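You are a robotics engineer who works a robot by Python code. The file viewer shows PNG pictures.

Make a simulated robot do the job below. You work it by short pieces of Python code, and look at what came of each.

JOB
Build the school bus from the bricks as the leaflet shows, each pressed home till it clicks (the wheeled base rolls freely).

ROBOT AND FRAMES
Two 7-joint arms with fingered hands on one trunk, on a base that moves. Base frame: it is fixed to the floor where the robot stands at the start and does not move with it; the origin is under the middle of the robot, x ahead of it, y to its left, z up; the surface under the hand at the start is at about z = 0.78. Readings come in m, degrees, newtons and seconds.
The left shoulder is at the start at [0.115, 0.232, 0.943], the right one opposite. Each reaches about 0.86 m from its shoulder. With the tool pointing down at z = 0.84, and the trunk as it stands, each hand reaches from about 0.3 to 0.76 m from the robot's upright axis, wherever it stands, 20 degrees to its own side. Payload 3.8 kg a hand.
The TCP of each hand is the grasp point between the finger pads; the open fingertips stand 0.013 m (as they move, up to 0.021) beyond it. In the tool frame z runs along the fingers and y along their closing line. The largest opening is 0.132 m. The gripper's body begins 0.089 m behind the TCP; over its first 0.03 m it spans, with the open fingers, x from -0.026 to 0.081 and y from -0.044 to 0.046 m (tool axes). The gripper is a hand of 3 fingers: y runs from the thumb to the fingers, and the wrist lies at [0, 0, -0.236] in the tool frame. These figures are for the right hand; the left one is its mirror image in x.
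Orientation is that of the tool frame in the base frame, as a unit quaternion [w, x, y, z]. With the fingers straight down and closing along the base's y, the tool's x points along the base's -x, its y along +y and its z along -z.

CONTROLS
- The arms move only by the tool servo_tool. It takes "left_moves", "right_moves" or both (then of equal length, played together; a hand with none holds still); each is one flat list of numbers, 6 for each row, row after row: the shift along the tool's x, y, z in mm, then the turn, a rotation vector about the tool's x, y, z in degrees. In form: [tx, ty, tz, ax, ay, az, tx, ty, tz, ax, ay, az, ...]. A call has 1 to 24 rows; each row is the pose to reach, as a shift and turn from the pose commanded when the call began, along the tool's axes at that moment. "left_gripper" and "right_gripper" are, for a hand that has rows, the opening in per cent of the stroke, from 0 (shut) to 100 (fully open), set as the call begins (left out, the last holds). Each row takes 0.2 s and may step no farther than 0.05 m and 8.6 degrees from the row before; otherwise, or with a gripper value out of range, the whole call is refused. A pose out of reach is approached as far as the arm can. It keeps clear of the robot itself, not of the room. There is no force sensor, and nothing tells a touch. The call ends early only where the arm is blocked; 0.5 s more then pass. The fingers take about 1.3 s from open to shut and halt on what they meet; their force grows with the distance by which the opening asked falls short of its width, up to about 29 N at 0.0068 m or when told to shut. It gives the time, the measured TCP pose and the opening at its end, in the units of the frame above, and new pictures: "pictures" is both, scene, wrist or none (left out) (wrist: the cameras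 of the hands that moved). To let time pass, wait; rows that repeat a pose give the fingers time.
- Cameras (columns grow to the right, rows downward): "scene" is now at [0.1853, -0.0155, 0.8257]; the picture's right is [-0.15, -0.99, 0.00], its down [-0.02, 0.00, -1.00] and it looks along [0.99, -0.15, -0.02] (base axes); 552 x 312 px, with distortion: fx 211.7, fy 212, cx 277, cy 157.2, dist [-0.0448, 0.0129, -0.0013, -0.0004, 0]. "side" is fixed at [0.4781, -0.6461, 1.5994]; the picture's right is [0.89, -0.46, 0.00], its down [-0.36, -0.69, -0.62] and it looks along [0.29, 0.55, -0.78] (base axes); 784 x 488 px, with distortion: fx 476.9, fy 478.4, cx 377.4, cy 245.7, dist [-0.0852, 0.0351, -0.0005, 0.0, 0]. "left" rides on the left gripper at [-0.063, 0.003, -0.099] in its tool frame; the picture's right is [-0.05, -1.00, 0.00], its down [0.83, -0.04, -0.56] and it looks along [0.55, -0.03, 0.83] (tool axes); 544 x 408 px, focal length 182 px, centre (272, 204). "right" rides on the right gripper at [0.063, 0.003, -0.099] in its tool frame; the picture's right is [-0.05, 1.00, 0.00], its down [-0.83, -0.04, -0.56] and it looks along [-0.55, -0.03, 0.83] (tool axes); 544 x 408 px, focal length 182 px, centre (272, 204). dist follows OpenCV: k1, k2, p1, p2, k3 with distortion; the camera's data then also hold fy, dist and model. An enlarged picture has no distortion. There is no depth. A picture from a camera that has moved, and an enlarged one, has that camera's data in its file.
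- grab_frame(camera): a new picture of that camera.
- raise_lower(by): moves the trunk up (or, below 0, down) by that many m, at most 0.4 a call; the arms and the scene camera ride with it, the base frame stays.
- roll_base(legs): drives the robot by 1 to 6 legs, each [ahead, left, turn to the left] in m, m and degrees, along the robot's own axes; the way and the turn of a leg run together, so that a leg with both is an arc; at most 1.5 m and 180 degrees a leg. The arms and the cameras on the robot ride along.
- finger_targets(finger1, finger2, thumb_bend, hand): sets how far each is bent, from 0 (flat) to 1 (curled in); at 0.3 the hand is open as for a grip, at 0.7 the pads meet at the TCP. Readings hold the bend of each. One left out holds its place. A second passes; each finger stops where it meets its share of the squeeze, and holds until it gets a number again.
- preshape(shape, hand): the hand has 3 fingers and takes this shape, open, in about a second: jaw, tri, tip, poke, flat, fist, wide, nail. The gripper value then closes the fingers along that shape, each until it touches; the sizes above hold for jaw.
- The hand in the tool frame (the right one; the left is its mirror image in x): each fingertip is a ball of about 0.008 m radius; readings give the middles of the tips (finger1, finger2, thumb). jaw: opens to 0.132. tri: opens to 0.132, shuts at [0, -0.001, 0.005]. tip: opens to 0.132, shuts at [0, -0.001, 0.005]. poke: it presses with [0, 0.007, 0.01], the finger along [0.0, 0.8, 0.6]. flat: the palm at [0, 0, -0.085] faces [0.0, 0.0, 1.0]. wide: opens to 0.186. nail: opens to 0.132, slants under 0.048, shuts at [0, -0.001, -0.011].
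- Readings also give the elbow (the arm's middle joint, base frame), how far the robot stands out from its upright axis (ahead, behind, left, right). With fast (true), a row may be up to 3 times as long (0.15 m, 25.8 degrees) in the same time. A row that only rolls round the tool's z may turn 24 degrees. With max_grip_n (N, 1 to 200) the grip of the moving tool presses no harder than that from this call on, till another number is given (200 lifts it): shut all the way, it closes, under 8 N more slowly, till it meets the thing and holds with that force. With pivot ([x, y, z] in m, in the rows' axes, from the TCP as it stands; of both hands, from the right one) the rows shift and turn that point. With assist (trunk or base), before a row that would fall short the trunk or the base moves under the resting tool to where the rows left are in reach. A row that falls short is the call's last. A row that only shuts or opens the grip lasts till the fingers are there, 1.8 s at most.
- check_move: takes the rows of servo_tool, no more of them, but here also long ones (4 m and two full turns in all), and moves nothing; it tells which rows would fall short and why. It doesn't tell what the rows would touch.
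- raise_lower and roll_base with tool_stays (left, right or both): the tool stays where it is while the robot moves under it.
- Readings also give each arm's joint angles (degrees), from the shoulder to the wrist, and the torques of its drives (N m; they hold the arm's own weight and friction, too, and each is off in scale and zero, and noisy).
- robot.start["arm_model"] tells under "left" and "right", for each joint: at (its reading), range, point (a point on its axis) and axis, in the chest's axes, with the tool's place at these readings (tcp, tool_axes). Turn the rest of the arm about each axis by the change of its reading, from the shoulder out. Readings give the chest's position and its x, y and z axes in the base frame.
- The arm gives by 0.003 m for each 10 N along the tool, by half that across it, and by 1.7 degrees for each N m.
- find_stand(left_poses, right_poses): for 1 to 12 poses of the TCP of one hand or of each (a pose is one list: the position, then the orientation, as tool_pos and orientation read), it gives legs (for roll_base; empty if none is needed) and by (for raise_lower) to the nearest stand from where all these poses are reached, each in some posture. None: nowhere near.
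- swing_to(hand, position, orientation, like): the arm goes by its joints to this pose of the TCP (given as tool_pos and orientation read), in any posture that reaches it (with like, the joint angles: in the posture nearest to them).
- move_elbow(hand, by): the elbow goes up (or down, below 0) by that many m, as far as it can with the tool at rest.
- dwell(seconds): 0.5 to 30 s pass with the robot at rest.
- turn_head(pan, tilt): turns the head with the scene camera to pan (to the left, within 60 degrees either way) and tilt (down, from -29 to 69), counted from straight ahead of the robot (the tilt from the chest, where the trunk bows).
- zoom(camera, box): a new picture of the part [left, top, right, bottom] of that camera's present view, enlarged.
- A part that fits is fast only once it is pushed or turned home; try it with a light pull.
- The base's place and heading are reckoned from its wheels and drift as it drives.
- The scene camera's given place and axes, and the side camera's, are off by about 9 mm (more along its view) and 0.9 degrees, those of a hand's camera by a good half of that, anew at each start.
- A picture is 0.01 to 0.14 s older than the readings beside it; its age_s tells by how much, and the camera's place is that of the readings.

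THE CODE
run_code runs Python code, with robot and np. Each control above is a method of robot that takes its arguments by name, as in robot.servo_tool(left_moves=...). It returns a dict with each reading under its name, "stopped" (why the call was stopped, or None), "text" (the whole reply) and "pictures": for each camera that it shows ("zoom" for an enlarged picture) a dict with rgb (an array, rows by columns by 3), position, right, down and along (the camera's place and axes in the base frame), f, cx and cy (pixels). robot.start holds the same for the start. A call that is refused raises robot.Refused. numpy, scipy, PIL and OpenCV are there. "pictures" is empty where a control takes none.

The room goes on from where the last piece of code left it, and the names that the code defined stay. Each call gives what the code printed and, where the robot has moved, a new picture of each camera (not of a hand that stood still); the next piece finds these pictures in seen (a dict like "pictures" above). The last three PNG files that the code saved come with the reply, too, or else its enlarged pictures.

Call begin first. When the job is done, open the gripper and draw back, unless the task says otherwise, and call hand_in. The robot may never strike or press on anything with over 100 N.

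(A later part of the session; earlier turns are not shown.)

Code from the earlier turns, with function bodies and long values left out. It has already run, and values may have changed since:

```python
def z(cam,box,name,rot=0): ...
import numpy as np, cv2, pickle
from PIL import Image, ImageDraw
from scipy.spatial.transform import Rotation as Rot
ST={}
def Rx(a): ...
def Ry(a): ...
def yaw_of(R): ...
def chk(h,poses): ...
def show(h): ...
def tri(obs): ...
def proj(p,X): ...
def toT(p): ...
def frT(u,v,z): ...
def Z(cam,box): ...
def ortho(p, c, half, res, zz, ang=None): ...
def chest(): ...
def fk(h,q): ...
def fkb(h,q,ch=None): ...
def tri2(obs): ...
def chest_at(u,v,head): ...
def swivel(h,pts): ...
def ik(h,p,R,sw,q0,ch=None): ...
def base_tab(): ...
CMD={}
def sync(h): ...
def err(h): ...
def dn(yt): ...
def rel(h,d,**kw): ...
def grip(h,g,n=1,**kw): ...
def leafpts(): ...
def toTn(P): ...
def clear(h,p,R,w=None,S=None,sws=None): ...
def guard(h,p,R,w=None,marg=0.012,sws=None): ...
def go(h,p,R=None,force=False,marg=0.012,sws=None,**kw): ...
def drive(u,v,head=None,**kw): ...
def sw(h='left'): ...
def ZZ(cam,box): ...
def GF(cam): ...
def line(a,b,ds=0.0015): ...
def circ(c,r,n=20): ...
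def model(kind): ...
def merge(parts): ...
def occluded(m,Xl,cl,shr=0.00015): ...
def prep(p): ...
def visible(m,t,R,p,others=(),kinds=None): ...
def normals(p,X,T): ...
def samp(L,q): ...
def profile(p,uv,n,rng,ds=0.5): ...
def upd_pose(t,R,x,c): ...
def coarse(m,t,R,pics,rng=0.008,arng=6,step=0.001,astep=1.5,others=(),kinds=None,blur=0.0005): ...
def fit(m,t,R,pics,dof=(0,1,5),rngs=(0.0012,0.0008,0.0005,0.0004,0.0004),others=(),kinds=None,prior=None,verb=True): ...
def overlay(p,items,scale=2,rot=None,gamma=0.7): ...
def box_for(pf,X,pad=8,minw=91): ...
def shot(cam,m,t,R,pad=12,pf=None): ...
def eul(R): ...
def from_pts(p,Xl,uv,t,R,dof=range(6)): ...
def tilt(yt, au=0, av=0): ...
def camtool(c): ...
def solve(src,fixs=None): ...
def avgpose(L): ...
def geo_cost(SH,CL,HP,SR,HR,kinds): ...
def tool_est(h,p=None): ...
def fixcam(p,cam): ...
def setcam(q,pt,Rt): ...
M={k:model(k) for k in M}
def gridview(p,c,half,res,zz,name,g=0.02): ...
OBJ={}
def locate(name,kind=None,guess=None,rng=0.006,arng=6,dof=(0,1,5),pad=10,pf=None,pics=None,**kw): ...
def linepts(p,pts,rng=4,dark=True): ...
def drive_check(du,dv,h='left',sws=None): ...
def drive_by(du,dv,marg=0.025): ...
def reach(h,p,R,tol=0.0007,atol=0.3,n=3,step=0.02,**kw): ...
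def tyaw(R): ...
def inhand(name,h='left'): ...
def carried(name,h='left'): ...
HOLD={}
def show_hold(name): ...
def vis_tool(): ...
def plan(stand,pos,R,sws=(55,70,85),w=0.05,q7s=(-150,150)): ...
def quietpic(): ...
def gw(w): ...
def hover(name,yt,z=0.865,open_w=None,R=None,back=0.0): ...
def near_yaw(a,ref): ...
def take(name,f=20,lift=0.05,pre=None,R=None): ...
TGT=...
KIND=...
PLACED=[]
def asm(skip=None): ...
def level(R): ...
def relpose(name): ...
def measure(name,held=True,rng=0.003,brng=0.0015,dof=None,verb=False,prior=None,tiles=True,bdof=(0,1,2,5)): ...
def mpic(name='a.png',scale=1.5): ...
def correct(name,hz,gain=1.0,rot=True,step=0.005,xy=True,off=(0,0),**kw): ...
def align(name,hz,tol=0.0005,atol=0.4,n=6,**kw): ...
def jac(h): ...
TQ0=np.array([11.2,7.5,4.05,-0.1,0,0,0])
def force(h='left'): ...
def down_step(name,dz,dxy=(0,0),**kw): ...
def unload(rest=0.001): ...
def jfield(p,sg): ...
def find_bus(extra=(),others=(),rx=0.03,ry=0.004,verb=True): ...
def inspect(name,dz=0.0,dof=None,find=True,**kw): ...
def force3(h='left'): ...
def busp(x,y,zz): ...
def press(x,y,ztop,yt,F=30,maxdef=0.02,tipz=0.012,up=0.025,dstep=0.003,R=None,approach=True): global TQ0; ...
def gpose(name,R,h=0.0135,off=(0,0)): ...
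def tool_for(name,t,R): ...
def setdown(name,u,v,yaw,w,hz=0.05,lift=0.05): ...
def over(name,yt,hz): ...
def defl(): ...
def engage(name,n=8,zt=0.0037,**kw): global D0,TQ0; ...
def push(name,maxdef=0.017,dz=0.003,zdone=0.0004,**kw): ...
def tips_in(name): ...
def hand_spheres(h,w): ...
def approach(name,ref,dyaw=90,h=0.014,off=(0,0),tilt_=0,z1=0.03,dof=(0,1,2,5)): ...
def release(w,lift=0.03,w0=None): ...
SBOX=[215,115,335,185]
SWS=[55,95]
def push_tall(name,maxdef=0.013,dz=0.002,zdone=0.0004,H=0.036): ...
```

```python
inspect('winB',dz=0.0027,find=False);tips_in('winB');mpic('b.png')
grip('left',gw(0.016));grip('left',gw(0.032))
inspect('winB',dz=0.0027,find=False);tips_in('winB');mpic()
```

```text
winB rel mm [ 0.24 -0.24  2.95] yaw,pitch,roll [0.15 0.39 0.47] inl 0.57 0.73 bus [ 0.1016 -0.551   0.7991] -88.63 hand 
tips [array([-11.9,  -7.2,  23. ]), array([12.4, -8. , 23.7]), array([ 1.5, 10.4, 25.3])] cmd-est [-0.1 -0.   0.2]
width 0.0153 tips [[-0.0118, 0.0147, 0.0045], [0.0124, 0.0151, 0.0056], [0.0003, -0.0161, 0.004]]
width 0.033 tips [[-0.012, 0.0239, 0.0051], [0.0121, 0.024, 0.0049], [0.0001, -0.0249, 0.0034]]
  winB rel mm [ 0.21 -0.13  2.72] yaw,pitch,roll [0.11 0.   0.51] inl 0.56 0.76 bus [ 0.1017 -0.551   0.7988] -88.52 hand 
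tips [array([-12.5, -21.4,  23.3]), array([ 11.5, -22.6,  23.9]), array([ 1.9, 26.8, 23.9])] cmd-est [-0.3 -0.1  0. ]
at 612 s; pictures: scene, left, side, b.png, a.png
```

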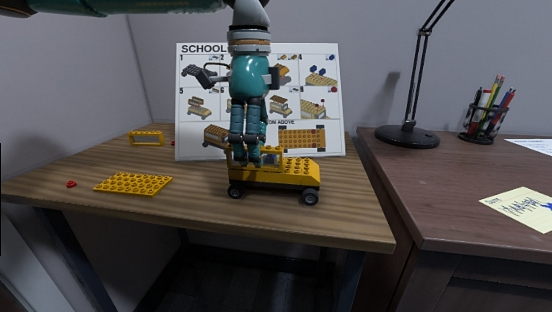

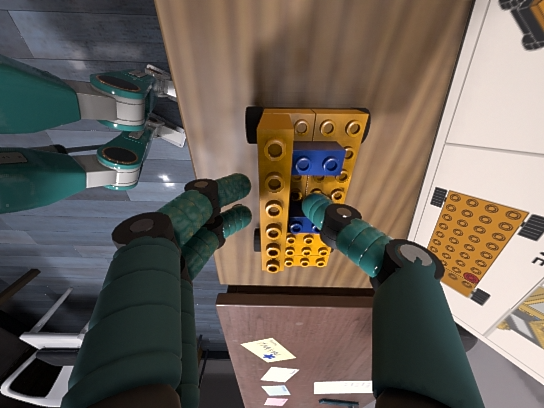

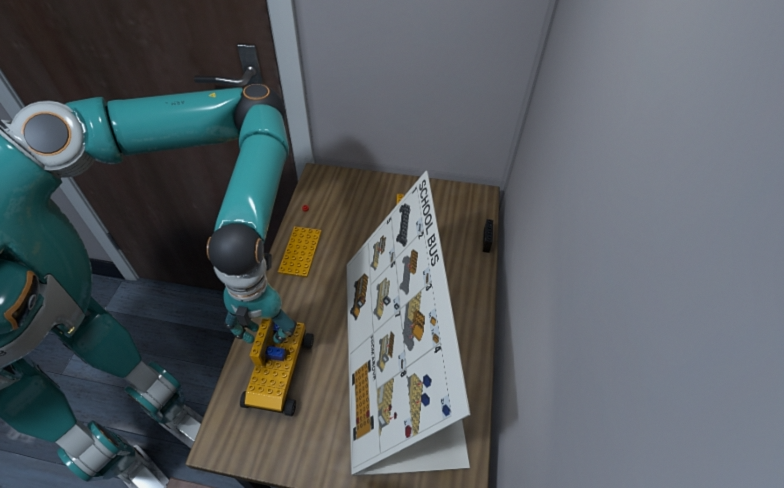

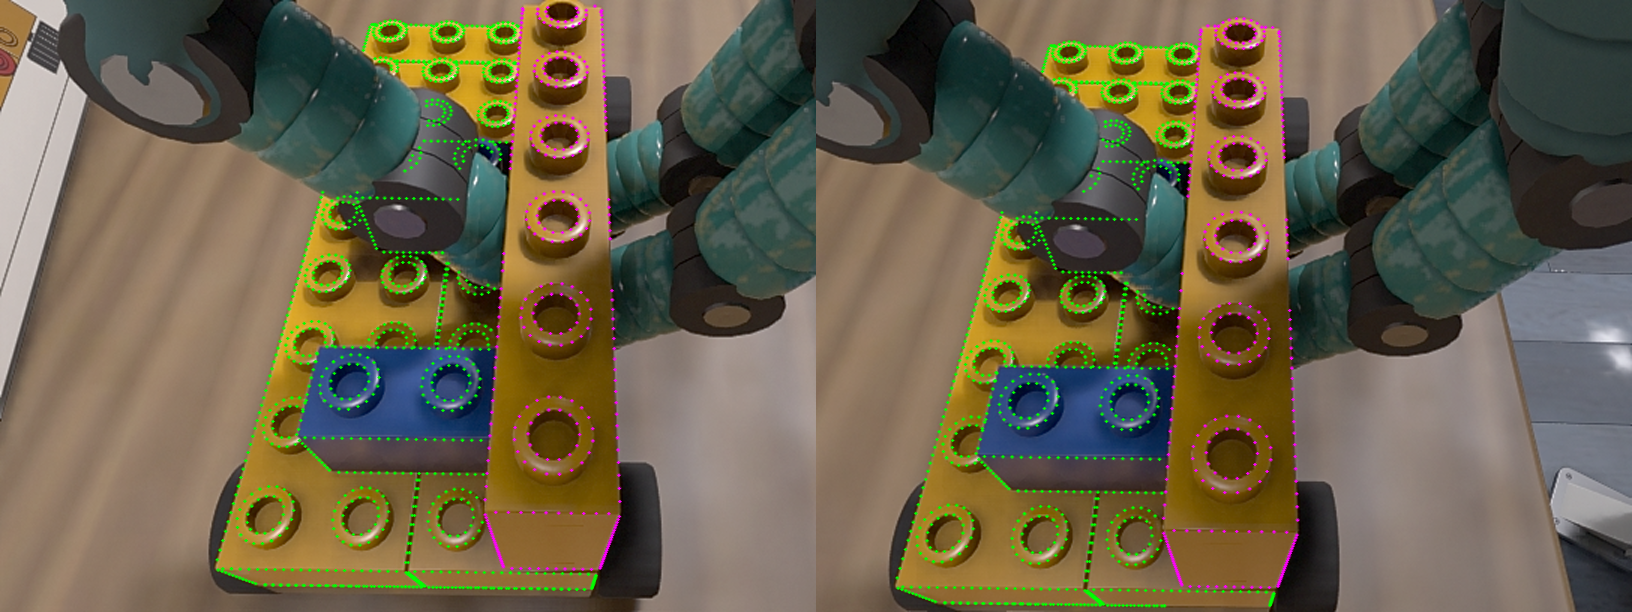

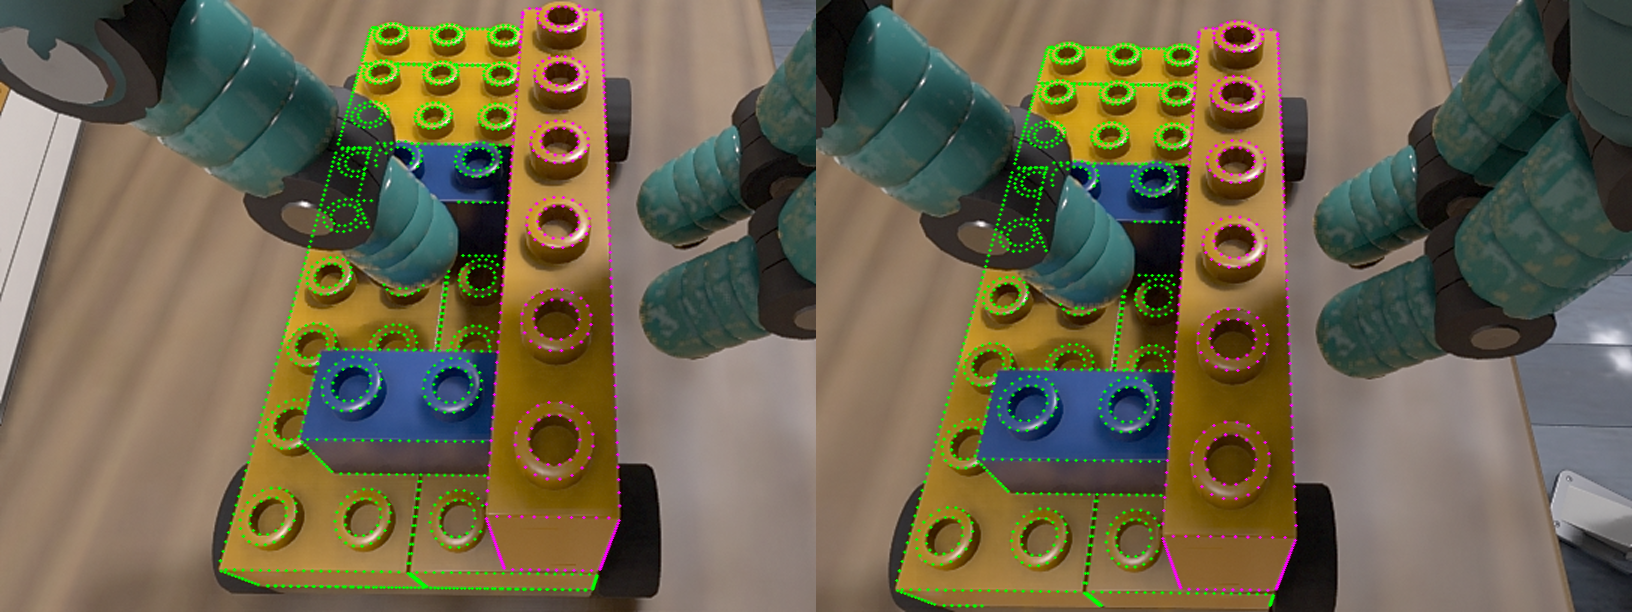

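```python
rel('left',[0,0,0.012],step=0.004,sws=SWS,quiet=True)
rel('left',[0,0,0.03],step=0.01,sws=SWS,hold=2)
grip('left',0,n=2,max_grip_n=29)
def press2(name,x,y,yt,F=20,maxdef=0.015,dstep=0.002,ztop=None,dz0=0.0027,maxang=3.5,up=0.025,stop_after=2):
    global TQ0,D0
    inspect(name,dz=dz0);d,Rl=relpose(name)
    ztop=TGT[name][2]+M[KIND[name]]['h']+d[2] if ztop is None else ztop
    R=dn(yt+tyaw(OBJ['base'][2])+90)
    p=busp(x,y,ztop+0.004+0.013)
    reach('left',p+[0,0,0.005],R,tol=0.0007,atol=0.5,n=4)
    TQ0=np.array(ST['left_joint torques']);D0=defl();k=0
    for i in range(14):
        go('left',CMD['left'][0]-[0,0,dstep],step=0.001,hold=2,quiet=True,sws=SWS)
        pt=tool_est('left')[0];_,tb,Rb=OBJ['base']
        print('tcp',((Rb.T@(pt-tb)-[x,y,ztop])*1000).round(1),'def %.1f F %.1f'%((defl()-D0)*1000,force()),end=' ')
        dprev=d.copy();_,t_,R_=OBJ[name];loc=(Rb.T@(t_-tb),Rb.T@R_)
        d,Rl=measure(name,held=False,rng=0.002,brng=0.002)
        if fit.info['inl']<0.5: d,Rl=inspect(name,dz=0.0002,find=False)
        if d[2]<0.0004: k+=1
        if k>=stop_after or force()>F or defl()-D0>maxdef or np.degrees(Rot.from_matrix(Rl).magnitude())>maxang: break
    press.pic=z('scene',SBOX,None)[1]
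    unload(0.0)
    rel('left',[0,0,0.004],step=0.002,sws=SWS,quiet=True)
    rel('left',[0,0,up],step=0.01,sws=SWS,hold=2,quiet=True)
SBOX=[210,100,340,190]
press2('winB',-0.032,-0.0225,90,F=24,maxdef=0.016,stop_after=3)
press.pic.save('b.png')
inspect('winB');mpic()
```

```text
left at [ 0.0802 -0.5204  0.9019] err [ 1.6 -1.  -1.6] [ 0.22 -0.26 -0.13] elb [ 0.02 -0.23  1.12] J [ 74  76 -49 118 -90  93  81]
width 0.0 tips [[-0.0129, 0.0011, 0.0027], [0.0125, 0.0002, 0.0027], [0.0007, 0.0003, 0.0001]]
  bus [ 0.1016 -0.5517  0.7984] -88.32 moved [ 0.7 -0.  -0.3] score 0.56 next 0.28 inl 0.52
  winB rel mm [ 0.15 -0.06  2.57] yaw,pitch,roll [0.18 0.08 0.54] inl 0.56 0.71 bus [ 0.1018 -0.5517  0.7982] -88.43 hand 
left at [ 0.0787 -0.5206  0.8926] off [ 0.1 -0.4 -0.5] 0.36 n 3 elb [ 0.02 -0.23  1.12] J [ 73  76 -50 118 -92  93  85]
tcp [-0.4  0.6 19.3] def -0.1 F 0.5   winB rel mm [ 0.31 -0.15  2.78] yaw,pitch,roll [ 0.01 -0.23  0.51] inl 0.52 0.74 bus [ 0.1018 -0.5511  0.7977] -88.46 hand 
tcp [ 1.5  0.5 17.9] def 0.0 F 0.1   winB rel mm [ 0.28 -0.09  2.67] yaw,pitch,roll [ 0.03 -0.17  0.54] inl 0.54 0.67 bus [ 0.1015 -0.5516  0.7985] -88.5 hand 
tcp [ 0.9  1.5 15.9] def 0.7 F 2.0   winB rel mm [ 0.34 -0.16  2.81] yaw,pitch,roll [ 0.01 -0.3   0.78] inl 0.50 0.70 bus [ 0.1015 -0.5515  0.798 ] -88.5 hand 
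tcp [ 0.6  1.3 16.8] def 3.2 F 7.0   winB rel mm [ 0.25 -0.15  2.64] yaw,pitch,roll [ 0.02 -0.26  2.48] inl 0.52 0.63 bus [ 0.1017 -0.5512  0.7995] -88.45 hand 
tcp [ 0.7  0.7 13.3] def 3.2 F 8.1   winB rel mm [ 0.24 -0.27  2.7 ] yaw,pitch,roll [-0.16 -0.29  4.01] inl 0.51 0.64 bus [ 0.1015 -0.5511  0.7983] -88.49 hand 
  bus [ 0.1015 -0.5512  0.7982] -88.49 moved [ 0.1 -0.  -0.1] score 0.44 next 0.25 inl 0.50
  winB rel mm [ 0.9  -1.33 -1.1 ] yaw,pitch,roll [ 0.16 -0.8   1.67] inl 0.59 0.32 bus [ 0.1015 -0.5513  0.7983] -88.47 hand
at 647 s; pictures: scene, left, side, b.png, a.png
```

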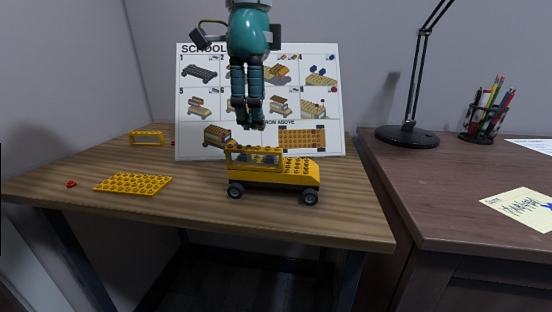

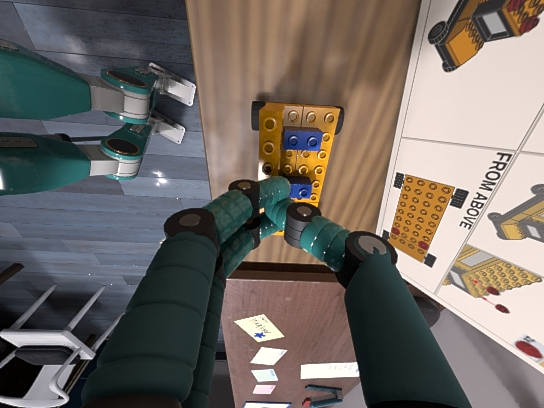

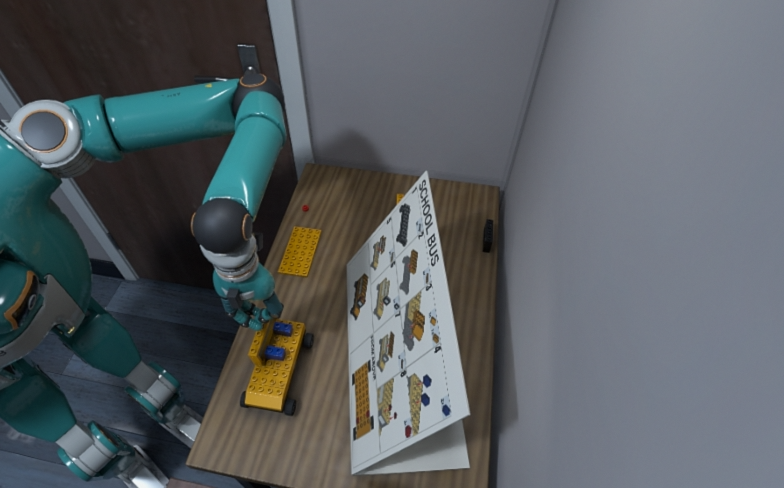

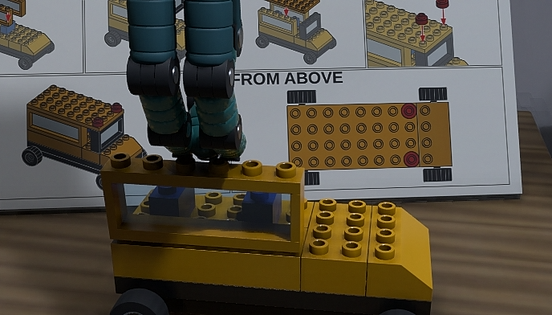

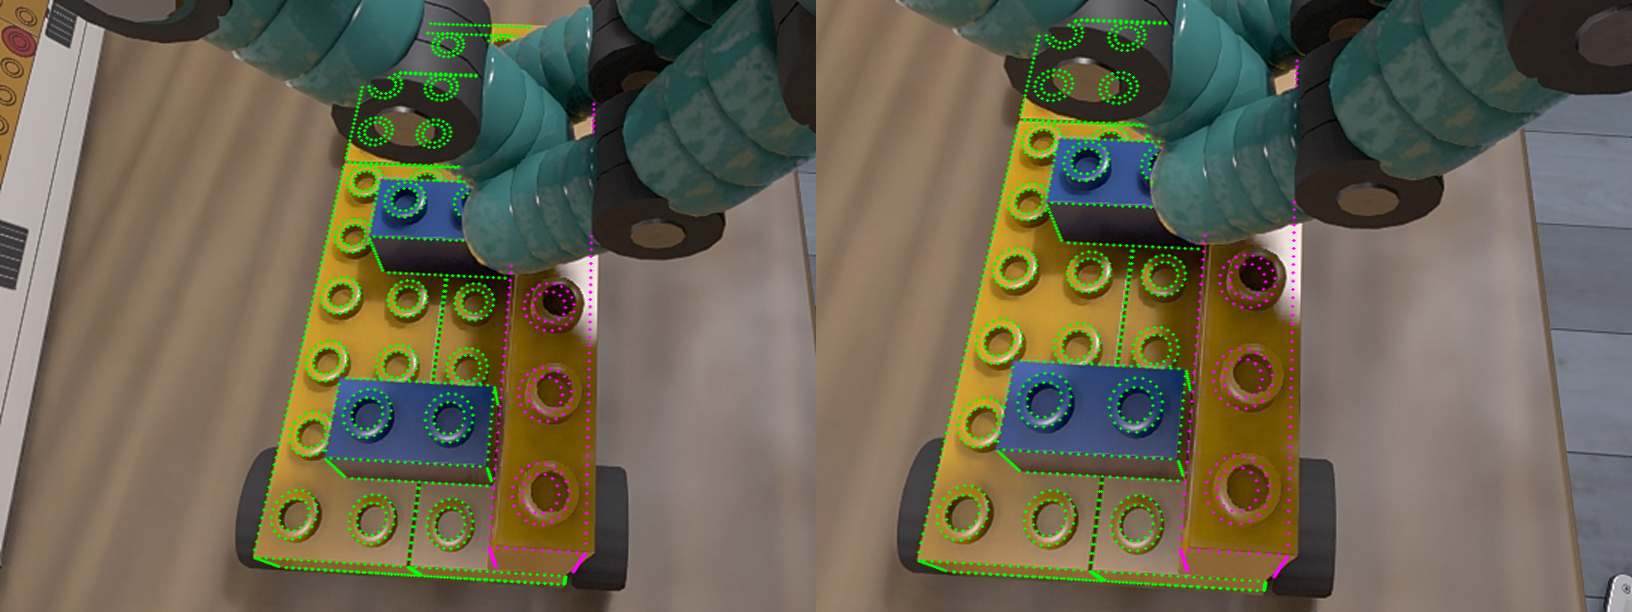

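```python
def inspect(name,dz=0.0,dof=None,find=True,roll=0,pitch=0,**kw):
    if find: find_bus(extra=[] if name in PLACED else [(name,dz)])
    _,tb,Rb=OBJ['base'];OBJ[name]=(KIND[name],tb+Rb@(np.array(TGT[name])+[0,0,dz]),Rb@Ry(pitch)@Rx(roll))
    return measure(name,held=False,rng=0.001,brng=0.001,dof=dof,**kw)
print(ST['left_fingertips'])
inspect('winB',dz=0.0027,roll=3,find=False);mpic()
go('left',CMD['left'][0]+[0,0,0.005],dn(5),sws=SWS,hold=2)
p=Z('scene',[215,85,290,135]);pt,Rt=tool_est('left');print(ST['left_fingertips'])
im=Image.fromarray(((p['rgb']/255.)**0.6*255).astype(np.uint8)).resize((p['rgb'].shape[1]*2,p['rgb'].shape[0]*2),Image.LANCZOS);im.save('b.png')
print('px per mm',2*p['f']/((pt-p['position'])@p['along'])/1000)
```

```text
[[-0.0123, 0.0005, 0.003], [0.0112, 0.0005, 0.0044], [0.0001, -0.0002, 0.0008]]
  winB rel mm [-0.03  0.17  3.39] yaw,pitch,roll [ 0.18 -0.2   5.71] inl 0.59 0.62 bus [ 0.1015 -0.5513  0.7983] -88.46 hand 
left at [ 0.0783 -0.5207  0.9194] err [-0.8  0.4 -0.4] [-0.06 -0.22 -0.11] elb [ 0.02 -0.23  1.13] J [ 76  77 -48 119 -90  95  -1]
[[-0.0113, 0.001, 0.0032], [0.0112, 0.0005, 0.0044], [-0.0002, -0.001, 0.0018]]
px per mm 8.333160005613385
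at 657 s; pictures: scene, left, side, a.png, b.png
```

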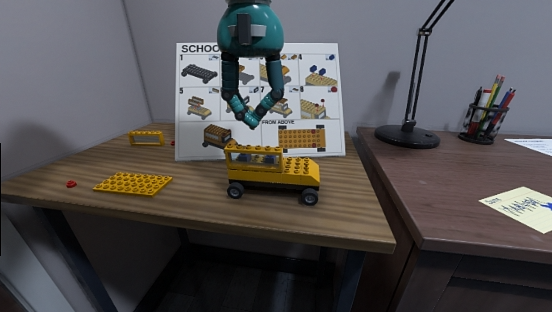

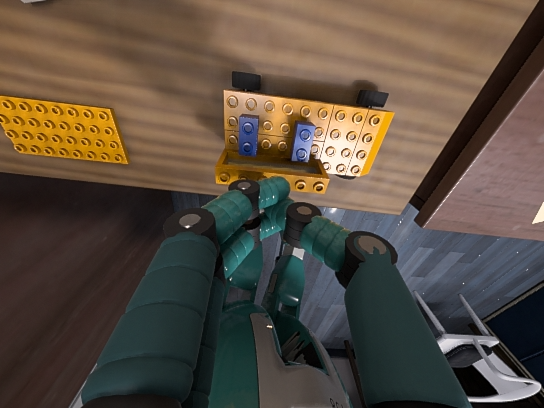

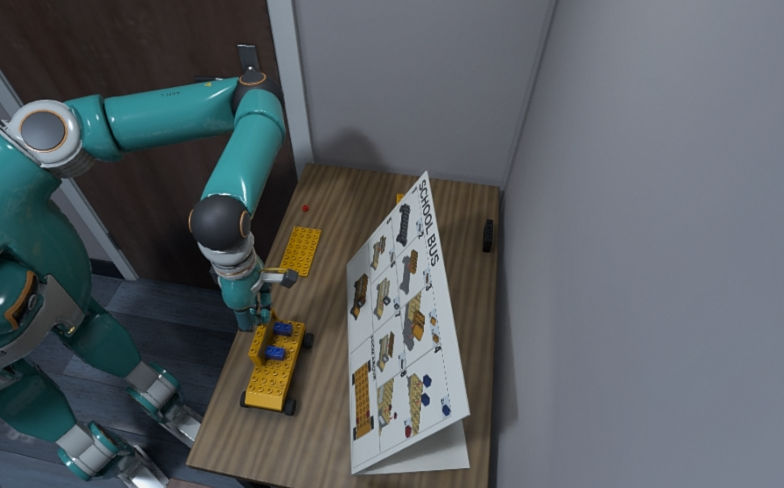

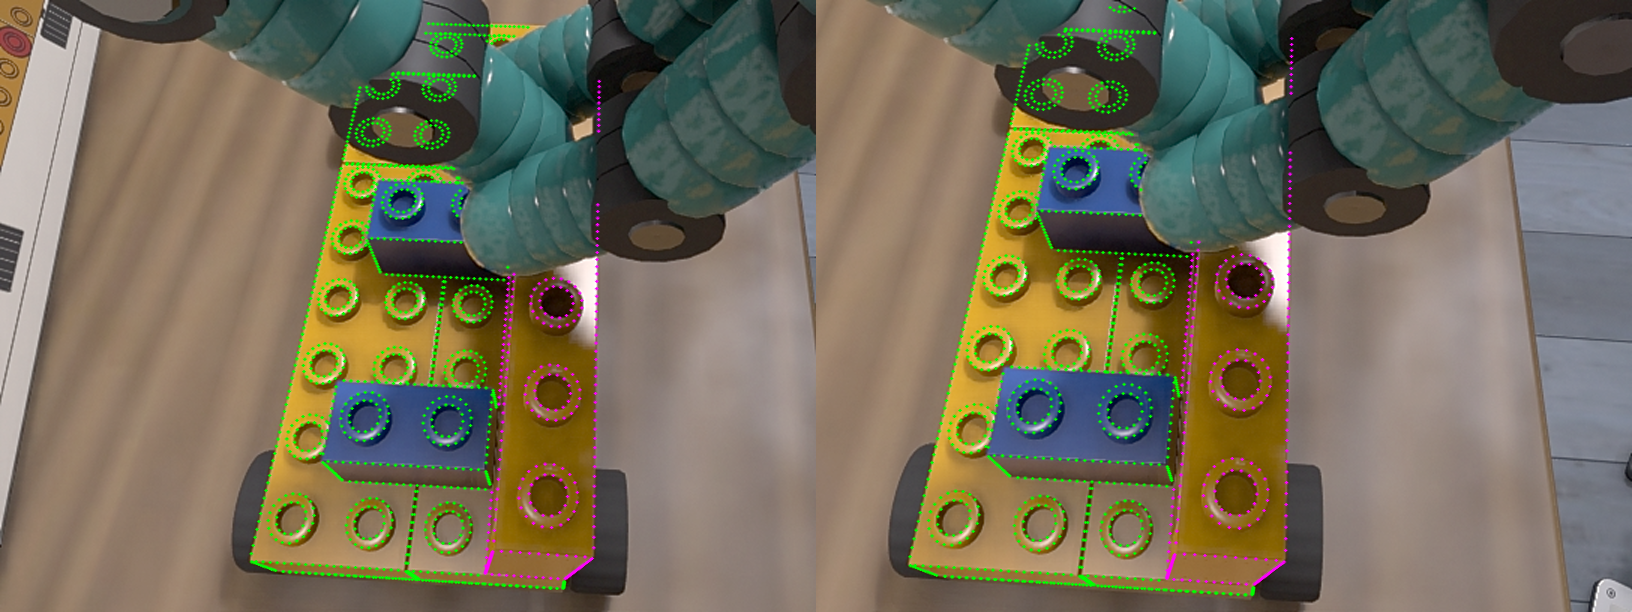

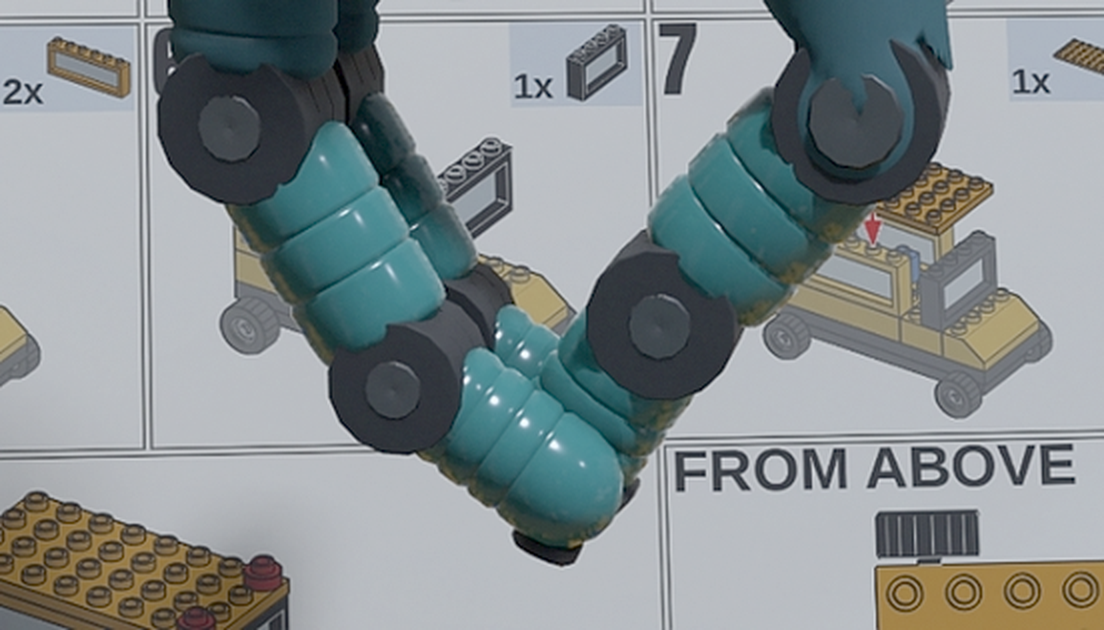

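```python
go('left',CMD['left'][0],dn(91.5),sws=SWS,grip=gw(0.034),hold=2)
inspect('winB',dz=0.0034,roll=5.5)
_,t,R=OBJ['winB'];Rg=dn(near_yaw(tyaw(R),91))
c=t+R[:,2]*0.0372
reach('left',c+[0,0,0.005+0.015],Rg,tol=0.001,n=2)
reach('left',c+[0,0,0.005],Rg,tol=0.0007,n=3,step=0.005)
measure('winB',held=False);tips_in('winB');mpic()
```

```text
left at [ 0.0787 -0.5209  0.9183] err [-0.6 -0.  -1.5] [ 0.16 -0.31  0.22] elb [ 0.01 -0.23  1.13] J [ 76  76 -48 118 -90  95  86]
  bus [ 0.1012 -0.5506  0.798 ] -88.56 moved [-0.7 -0.2 -0.3] score 0.54 next 0.23 inl 0.56
  winB rel mm [0.03 0.11 2.82] yaw,pitch,roll [-0.   -0.    5.82] inl 0.66 0.69 bus [ 0.1012 -0.5506  0.798 ] -88.55 hand 
left at [ 0.0728 -0.5193  0.8893] off [ 0.   0.1 -0.5] 0.22 n 2 elb [ 0.02 -0.23  1.12] J [ 72  76 -50 120 -93  92  86]
left at [ 0.0722 -0.519   0.8761] off [-0.3  0.6  1.2] 0.27 n 3 elb [ 0.01 -0.23  1.11] J [ 71  75 -50 120 -94  91  86]
  winB rel mm [ 0.27 -0.12  2.62] yaw,pitch,roll [-0.01 -0.34  5.49] inl 0.54 0.64 bus [ 0.1016 -0.5502  0.7982] -88.47 hand 
tips [array([-11.6, -25.8,  41.4]), array([ 12.2, -26.1,  40.7]), array([-0.3, 24.9, 36.6])] cmd-est [-0.4 -0.8  0.9]
at 666 s; pictures: scene, left, side, a.png
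```

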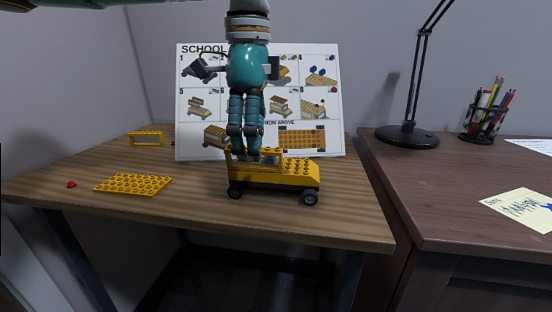

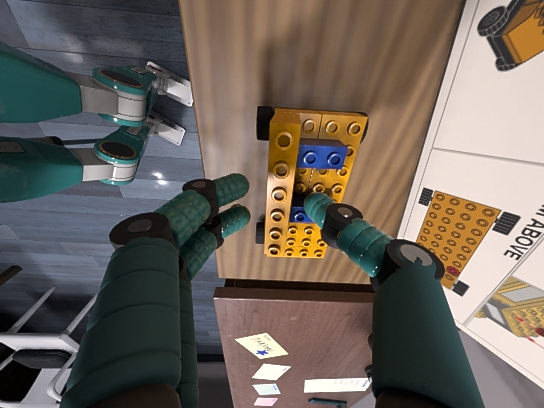

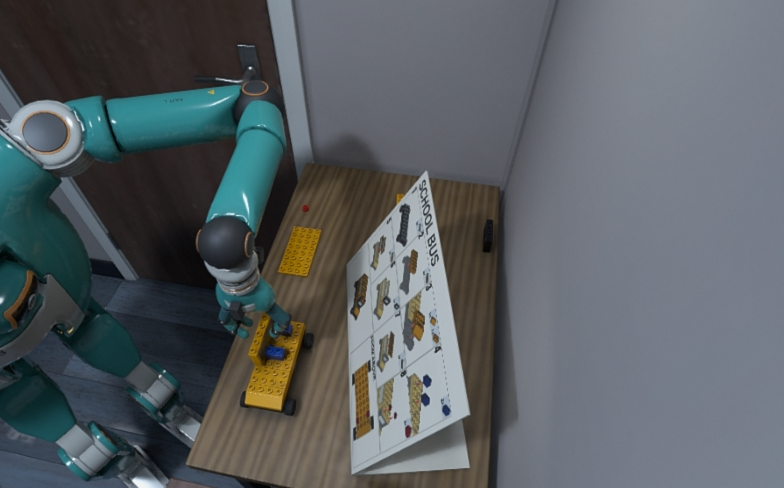

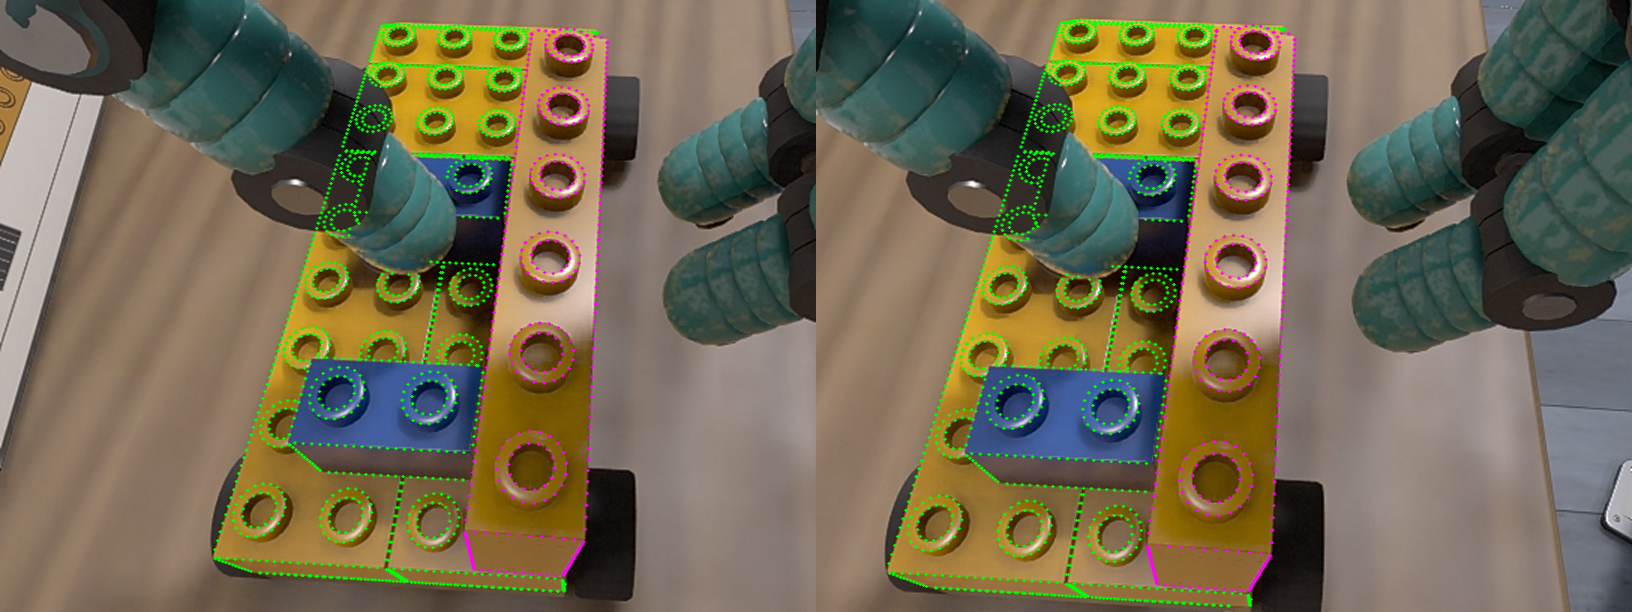

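```python
rel('left',[0,0,-0.0012],hold=2,quiet=True,sws=SWS)
grip('left',gw(0.022));grip('left',0,n=2,max_grip_n=9)
measure('winB',held=False,brng=0.002);tips_in('winB');inhand('winB')
def upright(name,n=4,tol=0.8,H=0.038):
    for i in range(n):
        d,Rl=relpose(name);top=Rl[:,2]*H;ax=1 if KIND[name]=='win' else 0
        if abs(top[ax])<np.radians(tol)*H: return
        dxy=np.zeros(2);dxy[ax]=np.clip(-0.9*top[ax],-0.003,0.003)
        go('left',CMD['left'][0]+OBJ['base'][2]@np.r_[dxy,0],step=0.001,hold=2,quiet=True,sws=SWS)
        _,t,R=OBJ[name];Rb=OBJ['base'][2];a=np.degrees(dxy[ax]/H)
        OBJ[name]=(KIND[name],t,Rb@(Rx(-a) if ax==1 else Ry(a))@Rb.T@R)
        measure(name,held=False,brng=0.002);inhand(name)
upright('winB');tips_in('winB')
grip('left',0,n=2,max_grip_n=16)
measure('winB',held=False,brng=0.003);inhand('winB');tips_in('winB');mpic()
```

```text
width 0.0228 tips [[-0.0123, 0.0192, 0.004], [0.0122, 0.0173, 0.0046], [-0.0002, -0.0188, 0.0025]]
width 0.011 tips [[-0.0121, 0.0127, 0.0048], [0.0125, 0.0135, 0.0058], [0.0003, -0.0151, 0.0042]]
  winB rel mm [ 0.26 -0.12  2.6 ] yaw,pitch,roll [-0.   -0.3   5.31] inl 0.51 0.63 bus [ 0.1023 -0.5503  0.7987] -88.36 hand 
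tips [array([-12.1, -13.2,  37.8]), array([ 12.5, -14.2,  36.8]), array([ 0.4, 14.5, 35.7])] cmd-est [-1.2 -0.   1.3]
  winB rel mm [ 0.28 -0.05  2.62] yaw,pitch,roll [ 0.06 -0.32  4.24] inl 0.50 0.68 bus [ 0.1029 -0.5518  0.7984] -89.07 hand 
  winB rel mm [-0.27 -1.65  3.34] yaw,pitch,roll [-0.17  0.03  0.85] inl 0.41 0.55 bus [ 0.106  -0.5507  0.799 ] -89.31 hand 
  winB rel mm [ 0.16 -0.14  3.02] yaw,pitch,roll [-0.09 -0.22  3.14] inl 0.43 0.62 bus [ 0.106  -0.5509  0.799 ] -89.39 hand 
  winB rel mm [-0.05 -0.54  3.15] yaw,pitch,roll [-0.03 -0.07  2.59] inl 0.46 0.61 bus [ 0.1074 -0.552   0.7992] -89.45 hand 
tips [array([-11.8, -13.5,  37. ]), array([ 12.9, -14. ,  36. ]), array([ 0.2, 14.4, 36.1])] cmd-est [0.3 0.4 0.4]
width 0.0107 tips [[-0.0121, 0.0127, 0.0048], [0.0125, 0.0135, 0.0058], [0.0003, -0.0151, 0.0042]]
  winB rel mm [ 0.27 -0.09  2.93] yaw,pitch,roll [-0.06 -0.26  3.34] inl 0.46 0.68 bus [ 0.1074 -0.552   0.7991] -89.41 hand 
tips [array([-11.9, -13.3,  37.4]), array([ 12.7, -13.8,  36.3]), array([ 0. , 14.6, 36.2])] cmd-est [0.2 0.5 0.5]
at 674 s; pictures: scene, left, side, a.png
```

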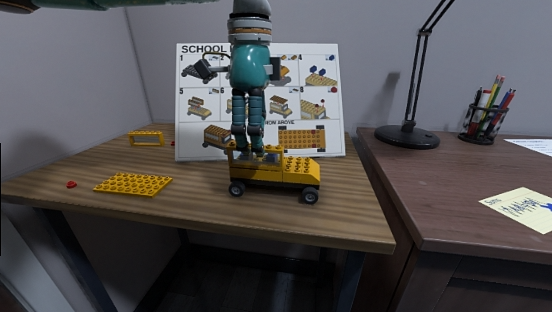

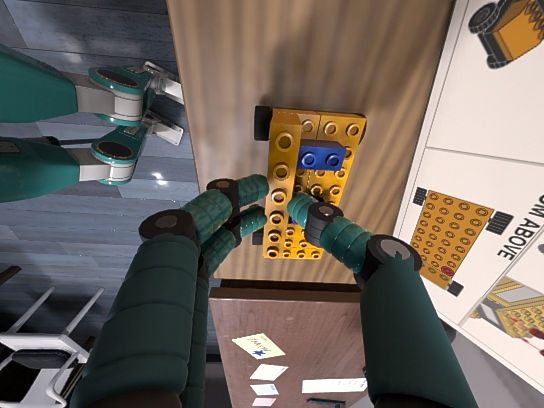

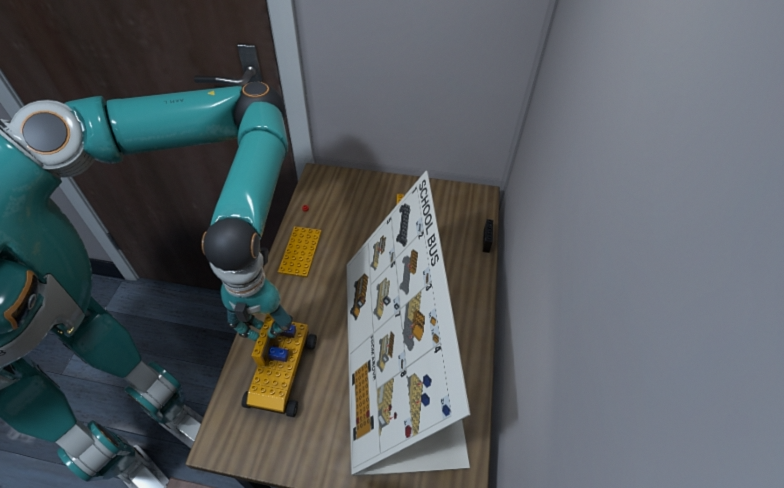

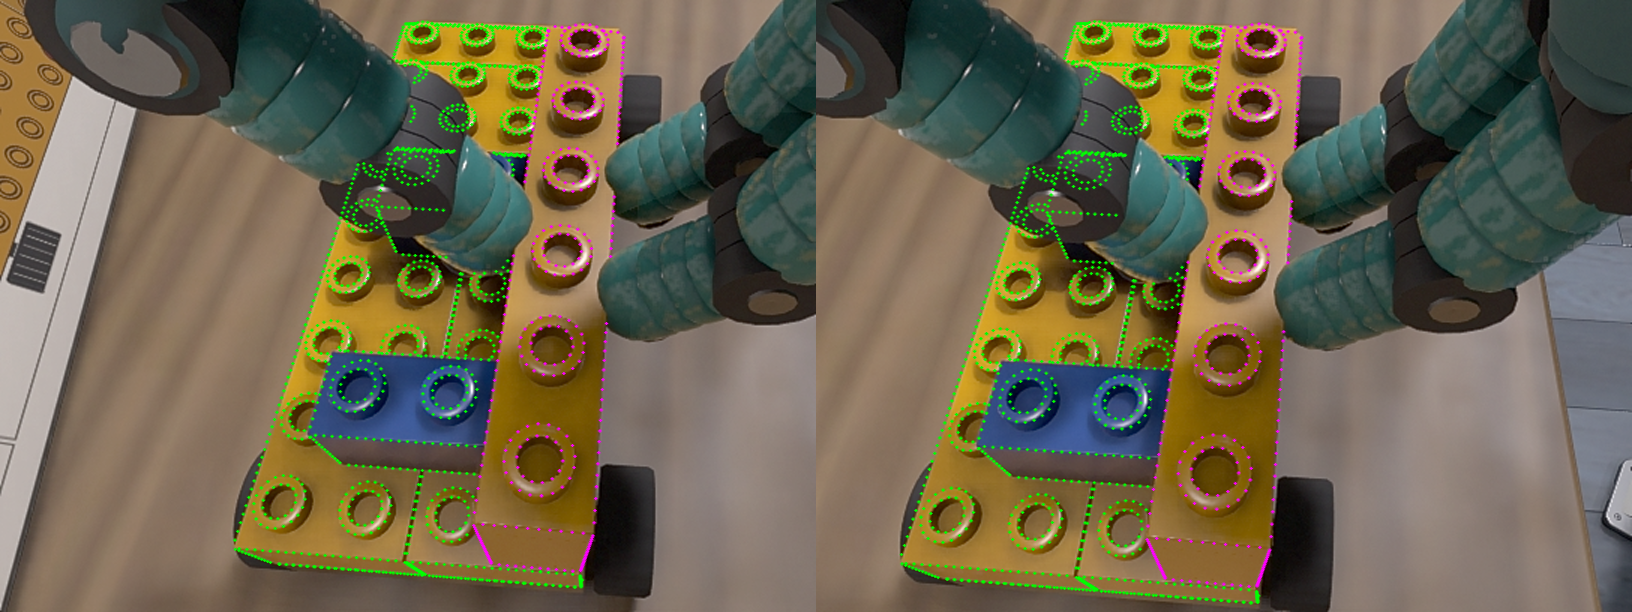

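```python
measure('winB',bdof=range(6));print(eul(OBJ['base'][2]))
TQ0=np.array(ST['left_joint torques']);D0=defl()
def push_tall(name,maxdef=0.013,dz=0.002,zdone=0.0004,H=0.036,n=12,zmin=0.0375):
    d,Rl=relpose(name);ax=1 if KIND[name]=='win' else 0
    for i in range(n):
        top=Rl[:,2]*H;dxy=np.zeros(2);de=defl()-D0
        if abs(top[ax])>0.0005 and de>0.0015: dxy[ax]=np.clip(-0.7*top[ax],-0.001,0.001)
        d,Rl=down_step(name,dz if (abs(top[ax])<0.001 or de<0.004) else 0,dxy,bdof=range(6))
        if fit.info['inl']<0.45: print('lost');return False
        if d[2]<zdone: print('down');return True
        if defl()-D0>maxdef or np.abs(d[:2]).max()>0.001 or Rot.from_matrix(Rl).magnitude()>0.09 or HOLD[name][0][2]<zmin: break
    return False
ok=push_tall('winB',n=8,zmin=0.038)
print(eul(OBJ['base'][2]));mpic();z('scene',SBOX,'c.png')
```

```text
winB rel mm [ 0.34 -0.04  2.37] yaw,pitch,roll [ 0.04 -0.19  4.51] inl 0.54 0.68 bus [ 0.1067 -0.552   0.7993] -89.49 hand [ 0.3 -2.8 41.2]
[-89.49  -0.11  -1.11]
cmd-est [-0.9 -0.3  0.1] F 3.8 w 0.0106   winB rel mm [ 0.32 -0.12  2.33] yaw,pitch,roll [ 0.02 -0.1   2.97] inl 0.57 0.68 bus [ 0.1071 -0.5507  0.7985] -89.37 hand [ 0.2 -2.2 40.8]
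cmd-est [-0.6  0.6 -1. ] F 5.7 w 0.0107   winB rel mm [ 0.28 -0.13  2.32] yaw,pitch,roll [ 0.05 -0.09  2.11] inl 0.58 0.67 bus [ 0.1069 -0.5516  0.798 ] -89.36 hand [ 0.2 -1.7 40.4]
cmd-est [-0.5  0.5 -2.8] F 10.1 w 0.0108   winB rel mm [ 0.28 -0.17  2.35] yaw,pitch,roll [ 0.06 -0.08  2.05] inl 0.57 0.71 bus [ 0.1068 -0.5516  0.7983] -89.35 hand [ 0.  -1.7 39.8]
cmd-est [ 0.1 -0.1 -4.5] F 11.9 w 0.0108   winB rel mm [ 0.35 -0.15  2.29] yaw,pitch,roll [ 0.05 -0.14  2.26] inl 0.57 0.69 bus [ 0.107  -0.5515  0.7982] -89.34 hand [ 0.1 -1.8 39.7]
cmd-est [-0.4  0.1 -4.7] F 11.5 w 0.0112   winB rel mm [ 0.25 -0.2   2.15] yaw,pitch,roll [-0.01 -0.06 -0.1 ] inl 0.56 0.63 bus [ 0.1073 -0.5513  0.7987] -89.3 hand [-0.  -0.4 39.6]
cmd-est [ 0.1  0.8 -4.5] F 11.9 w 0.0112   winB rel mm [ 0.1  -0.36 -0.07] yaw,pitch,roll [-0.05  0.19 -0.52] inl 0.58 0.67 bus [ 0.1073 -0.5522  0.799 ] -89.28 hand [-0.3 -0.2 39.3]
down
[-89.28  -0.17  -0.33]
at 680 s; pictures: scene, left, side, a.png, c.png
```

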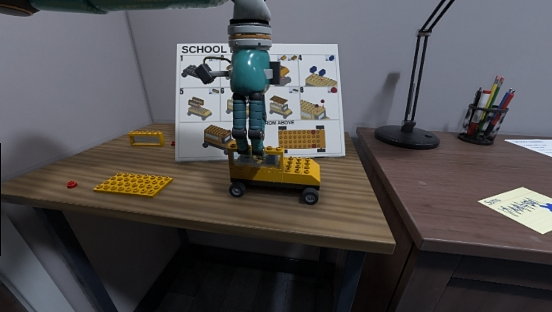

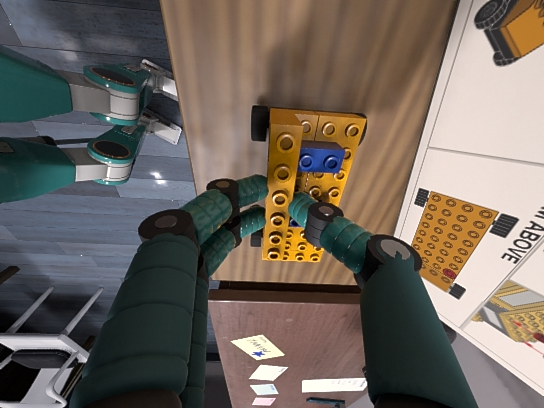

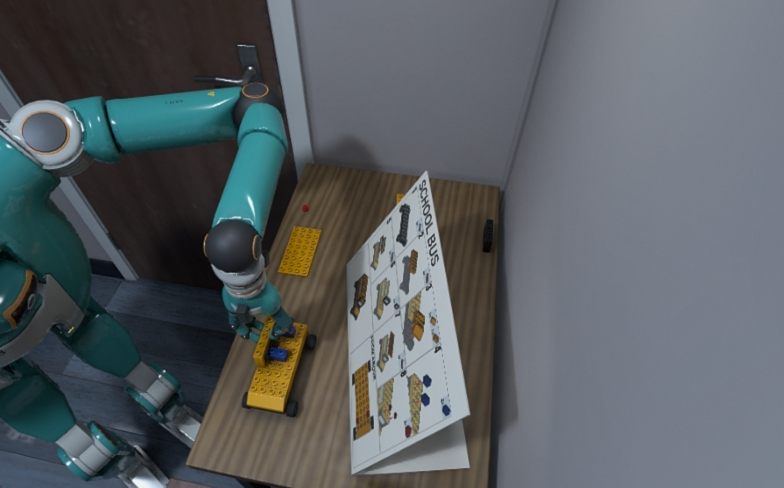

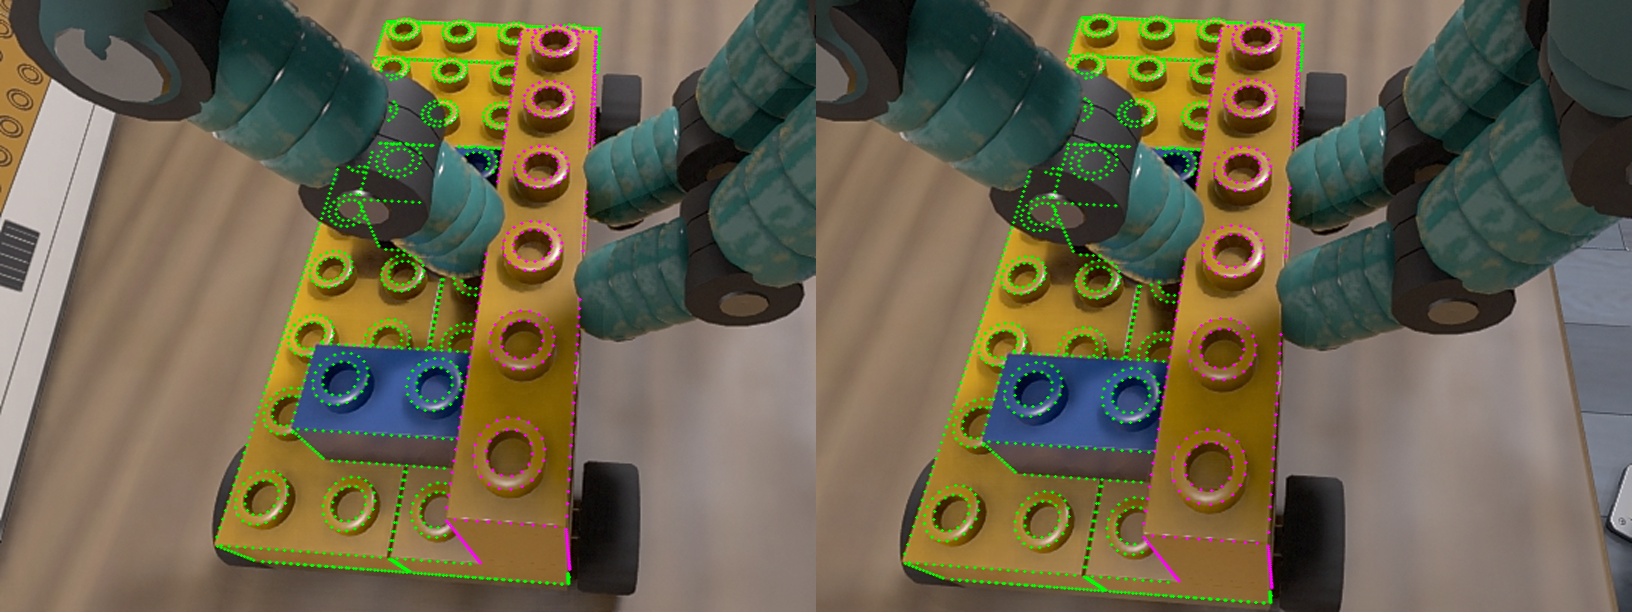

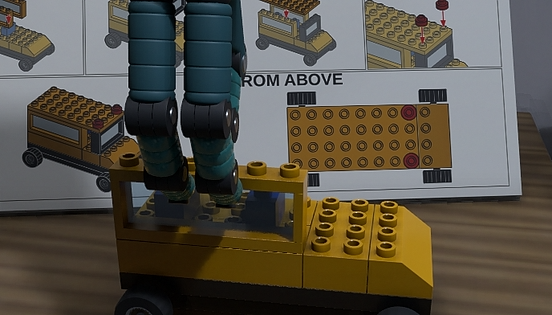

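```python
down_step('winB',0.002,bdof=range(6))
release(0.034,lift=0.03,w0=0.024)
inspect('winB',bdof=range(6));mpic();z('scene',[215,135,290,200],'b.png')
```

```text
cmd-est [ 0.7  1.1 -5.9] F 14.2 w 0.0115   winB rel mm [ 0.2  -0.34 -0.39] yaw,pitch,roll [-0.08  0.01 -0.32] inl 0.59 0.68 bus [ 0.1071 -0.5529  0.799 ] -89.33 hand [-0.1 -0.3 39.2]
width 0.0248 tips [[-0.0112, 0.0202, 0.0047], [0.0123, 0.0194, 0.0049], [-0.0001, -0.0209, 0.0036]]
width 0.0338 tips [[-0.0118, 0.0253, 0.0047], [0.0116, 0.0248, 0.0066], [0.0002, -0.0259, 0.0042]]
left at [ 0.0817 -0.521   0.8976] err [-0.4  0.3 -1.1] [ 0.28 -0.07  0.22] elb [ 0.02 -0.23  1.11] J [ 73  76 -49 118 -92  93  84]
  bus [ 0.1061 -0.5534  0.7987] -89.34 moved [ 0.6 -1.  -0.2] score 0.76 next 0.44 inl 0.64
  winB rel mm [ 0.16 -0.3  -0.14] yaw,pitch,roll [ 0.04 -0.1  -0.39] inl 0.65 0.65 bus [ 0.1059 -0.5535  0.7989] -89.36 hand
at 685 s; pictures: scene, left, side, a.png, b.png
```

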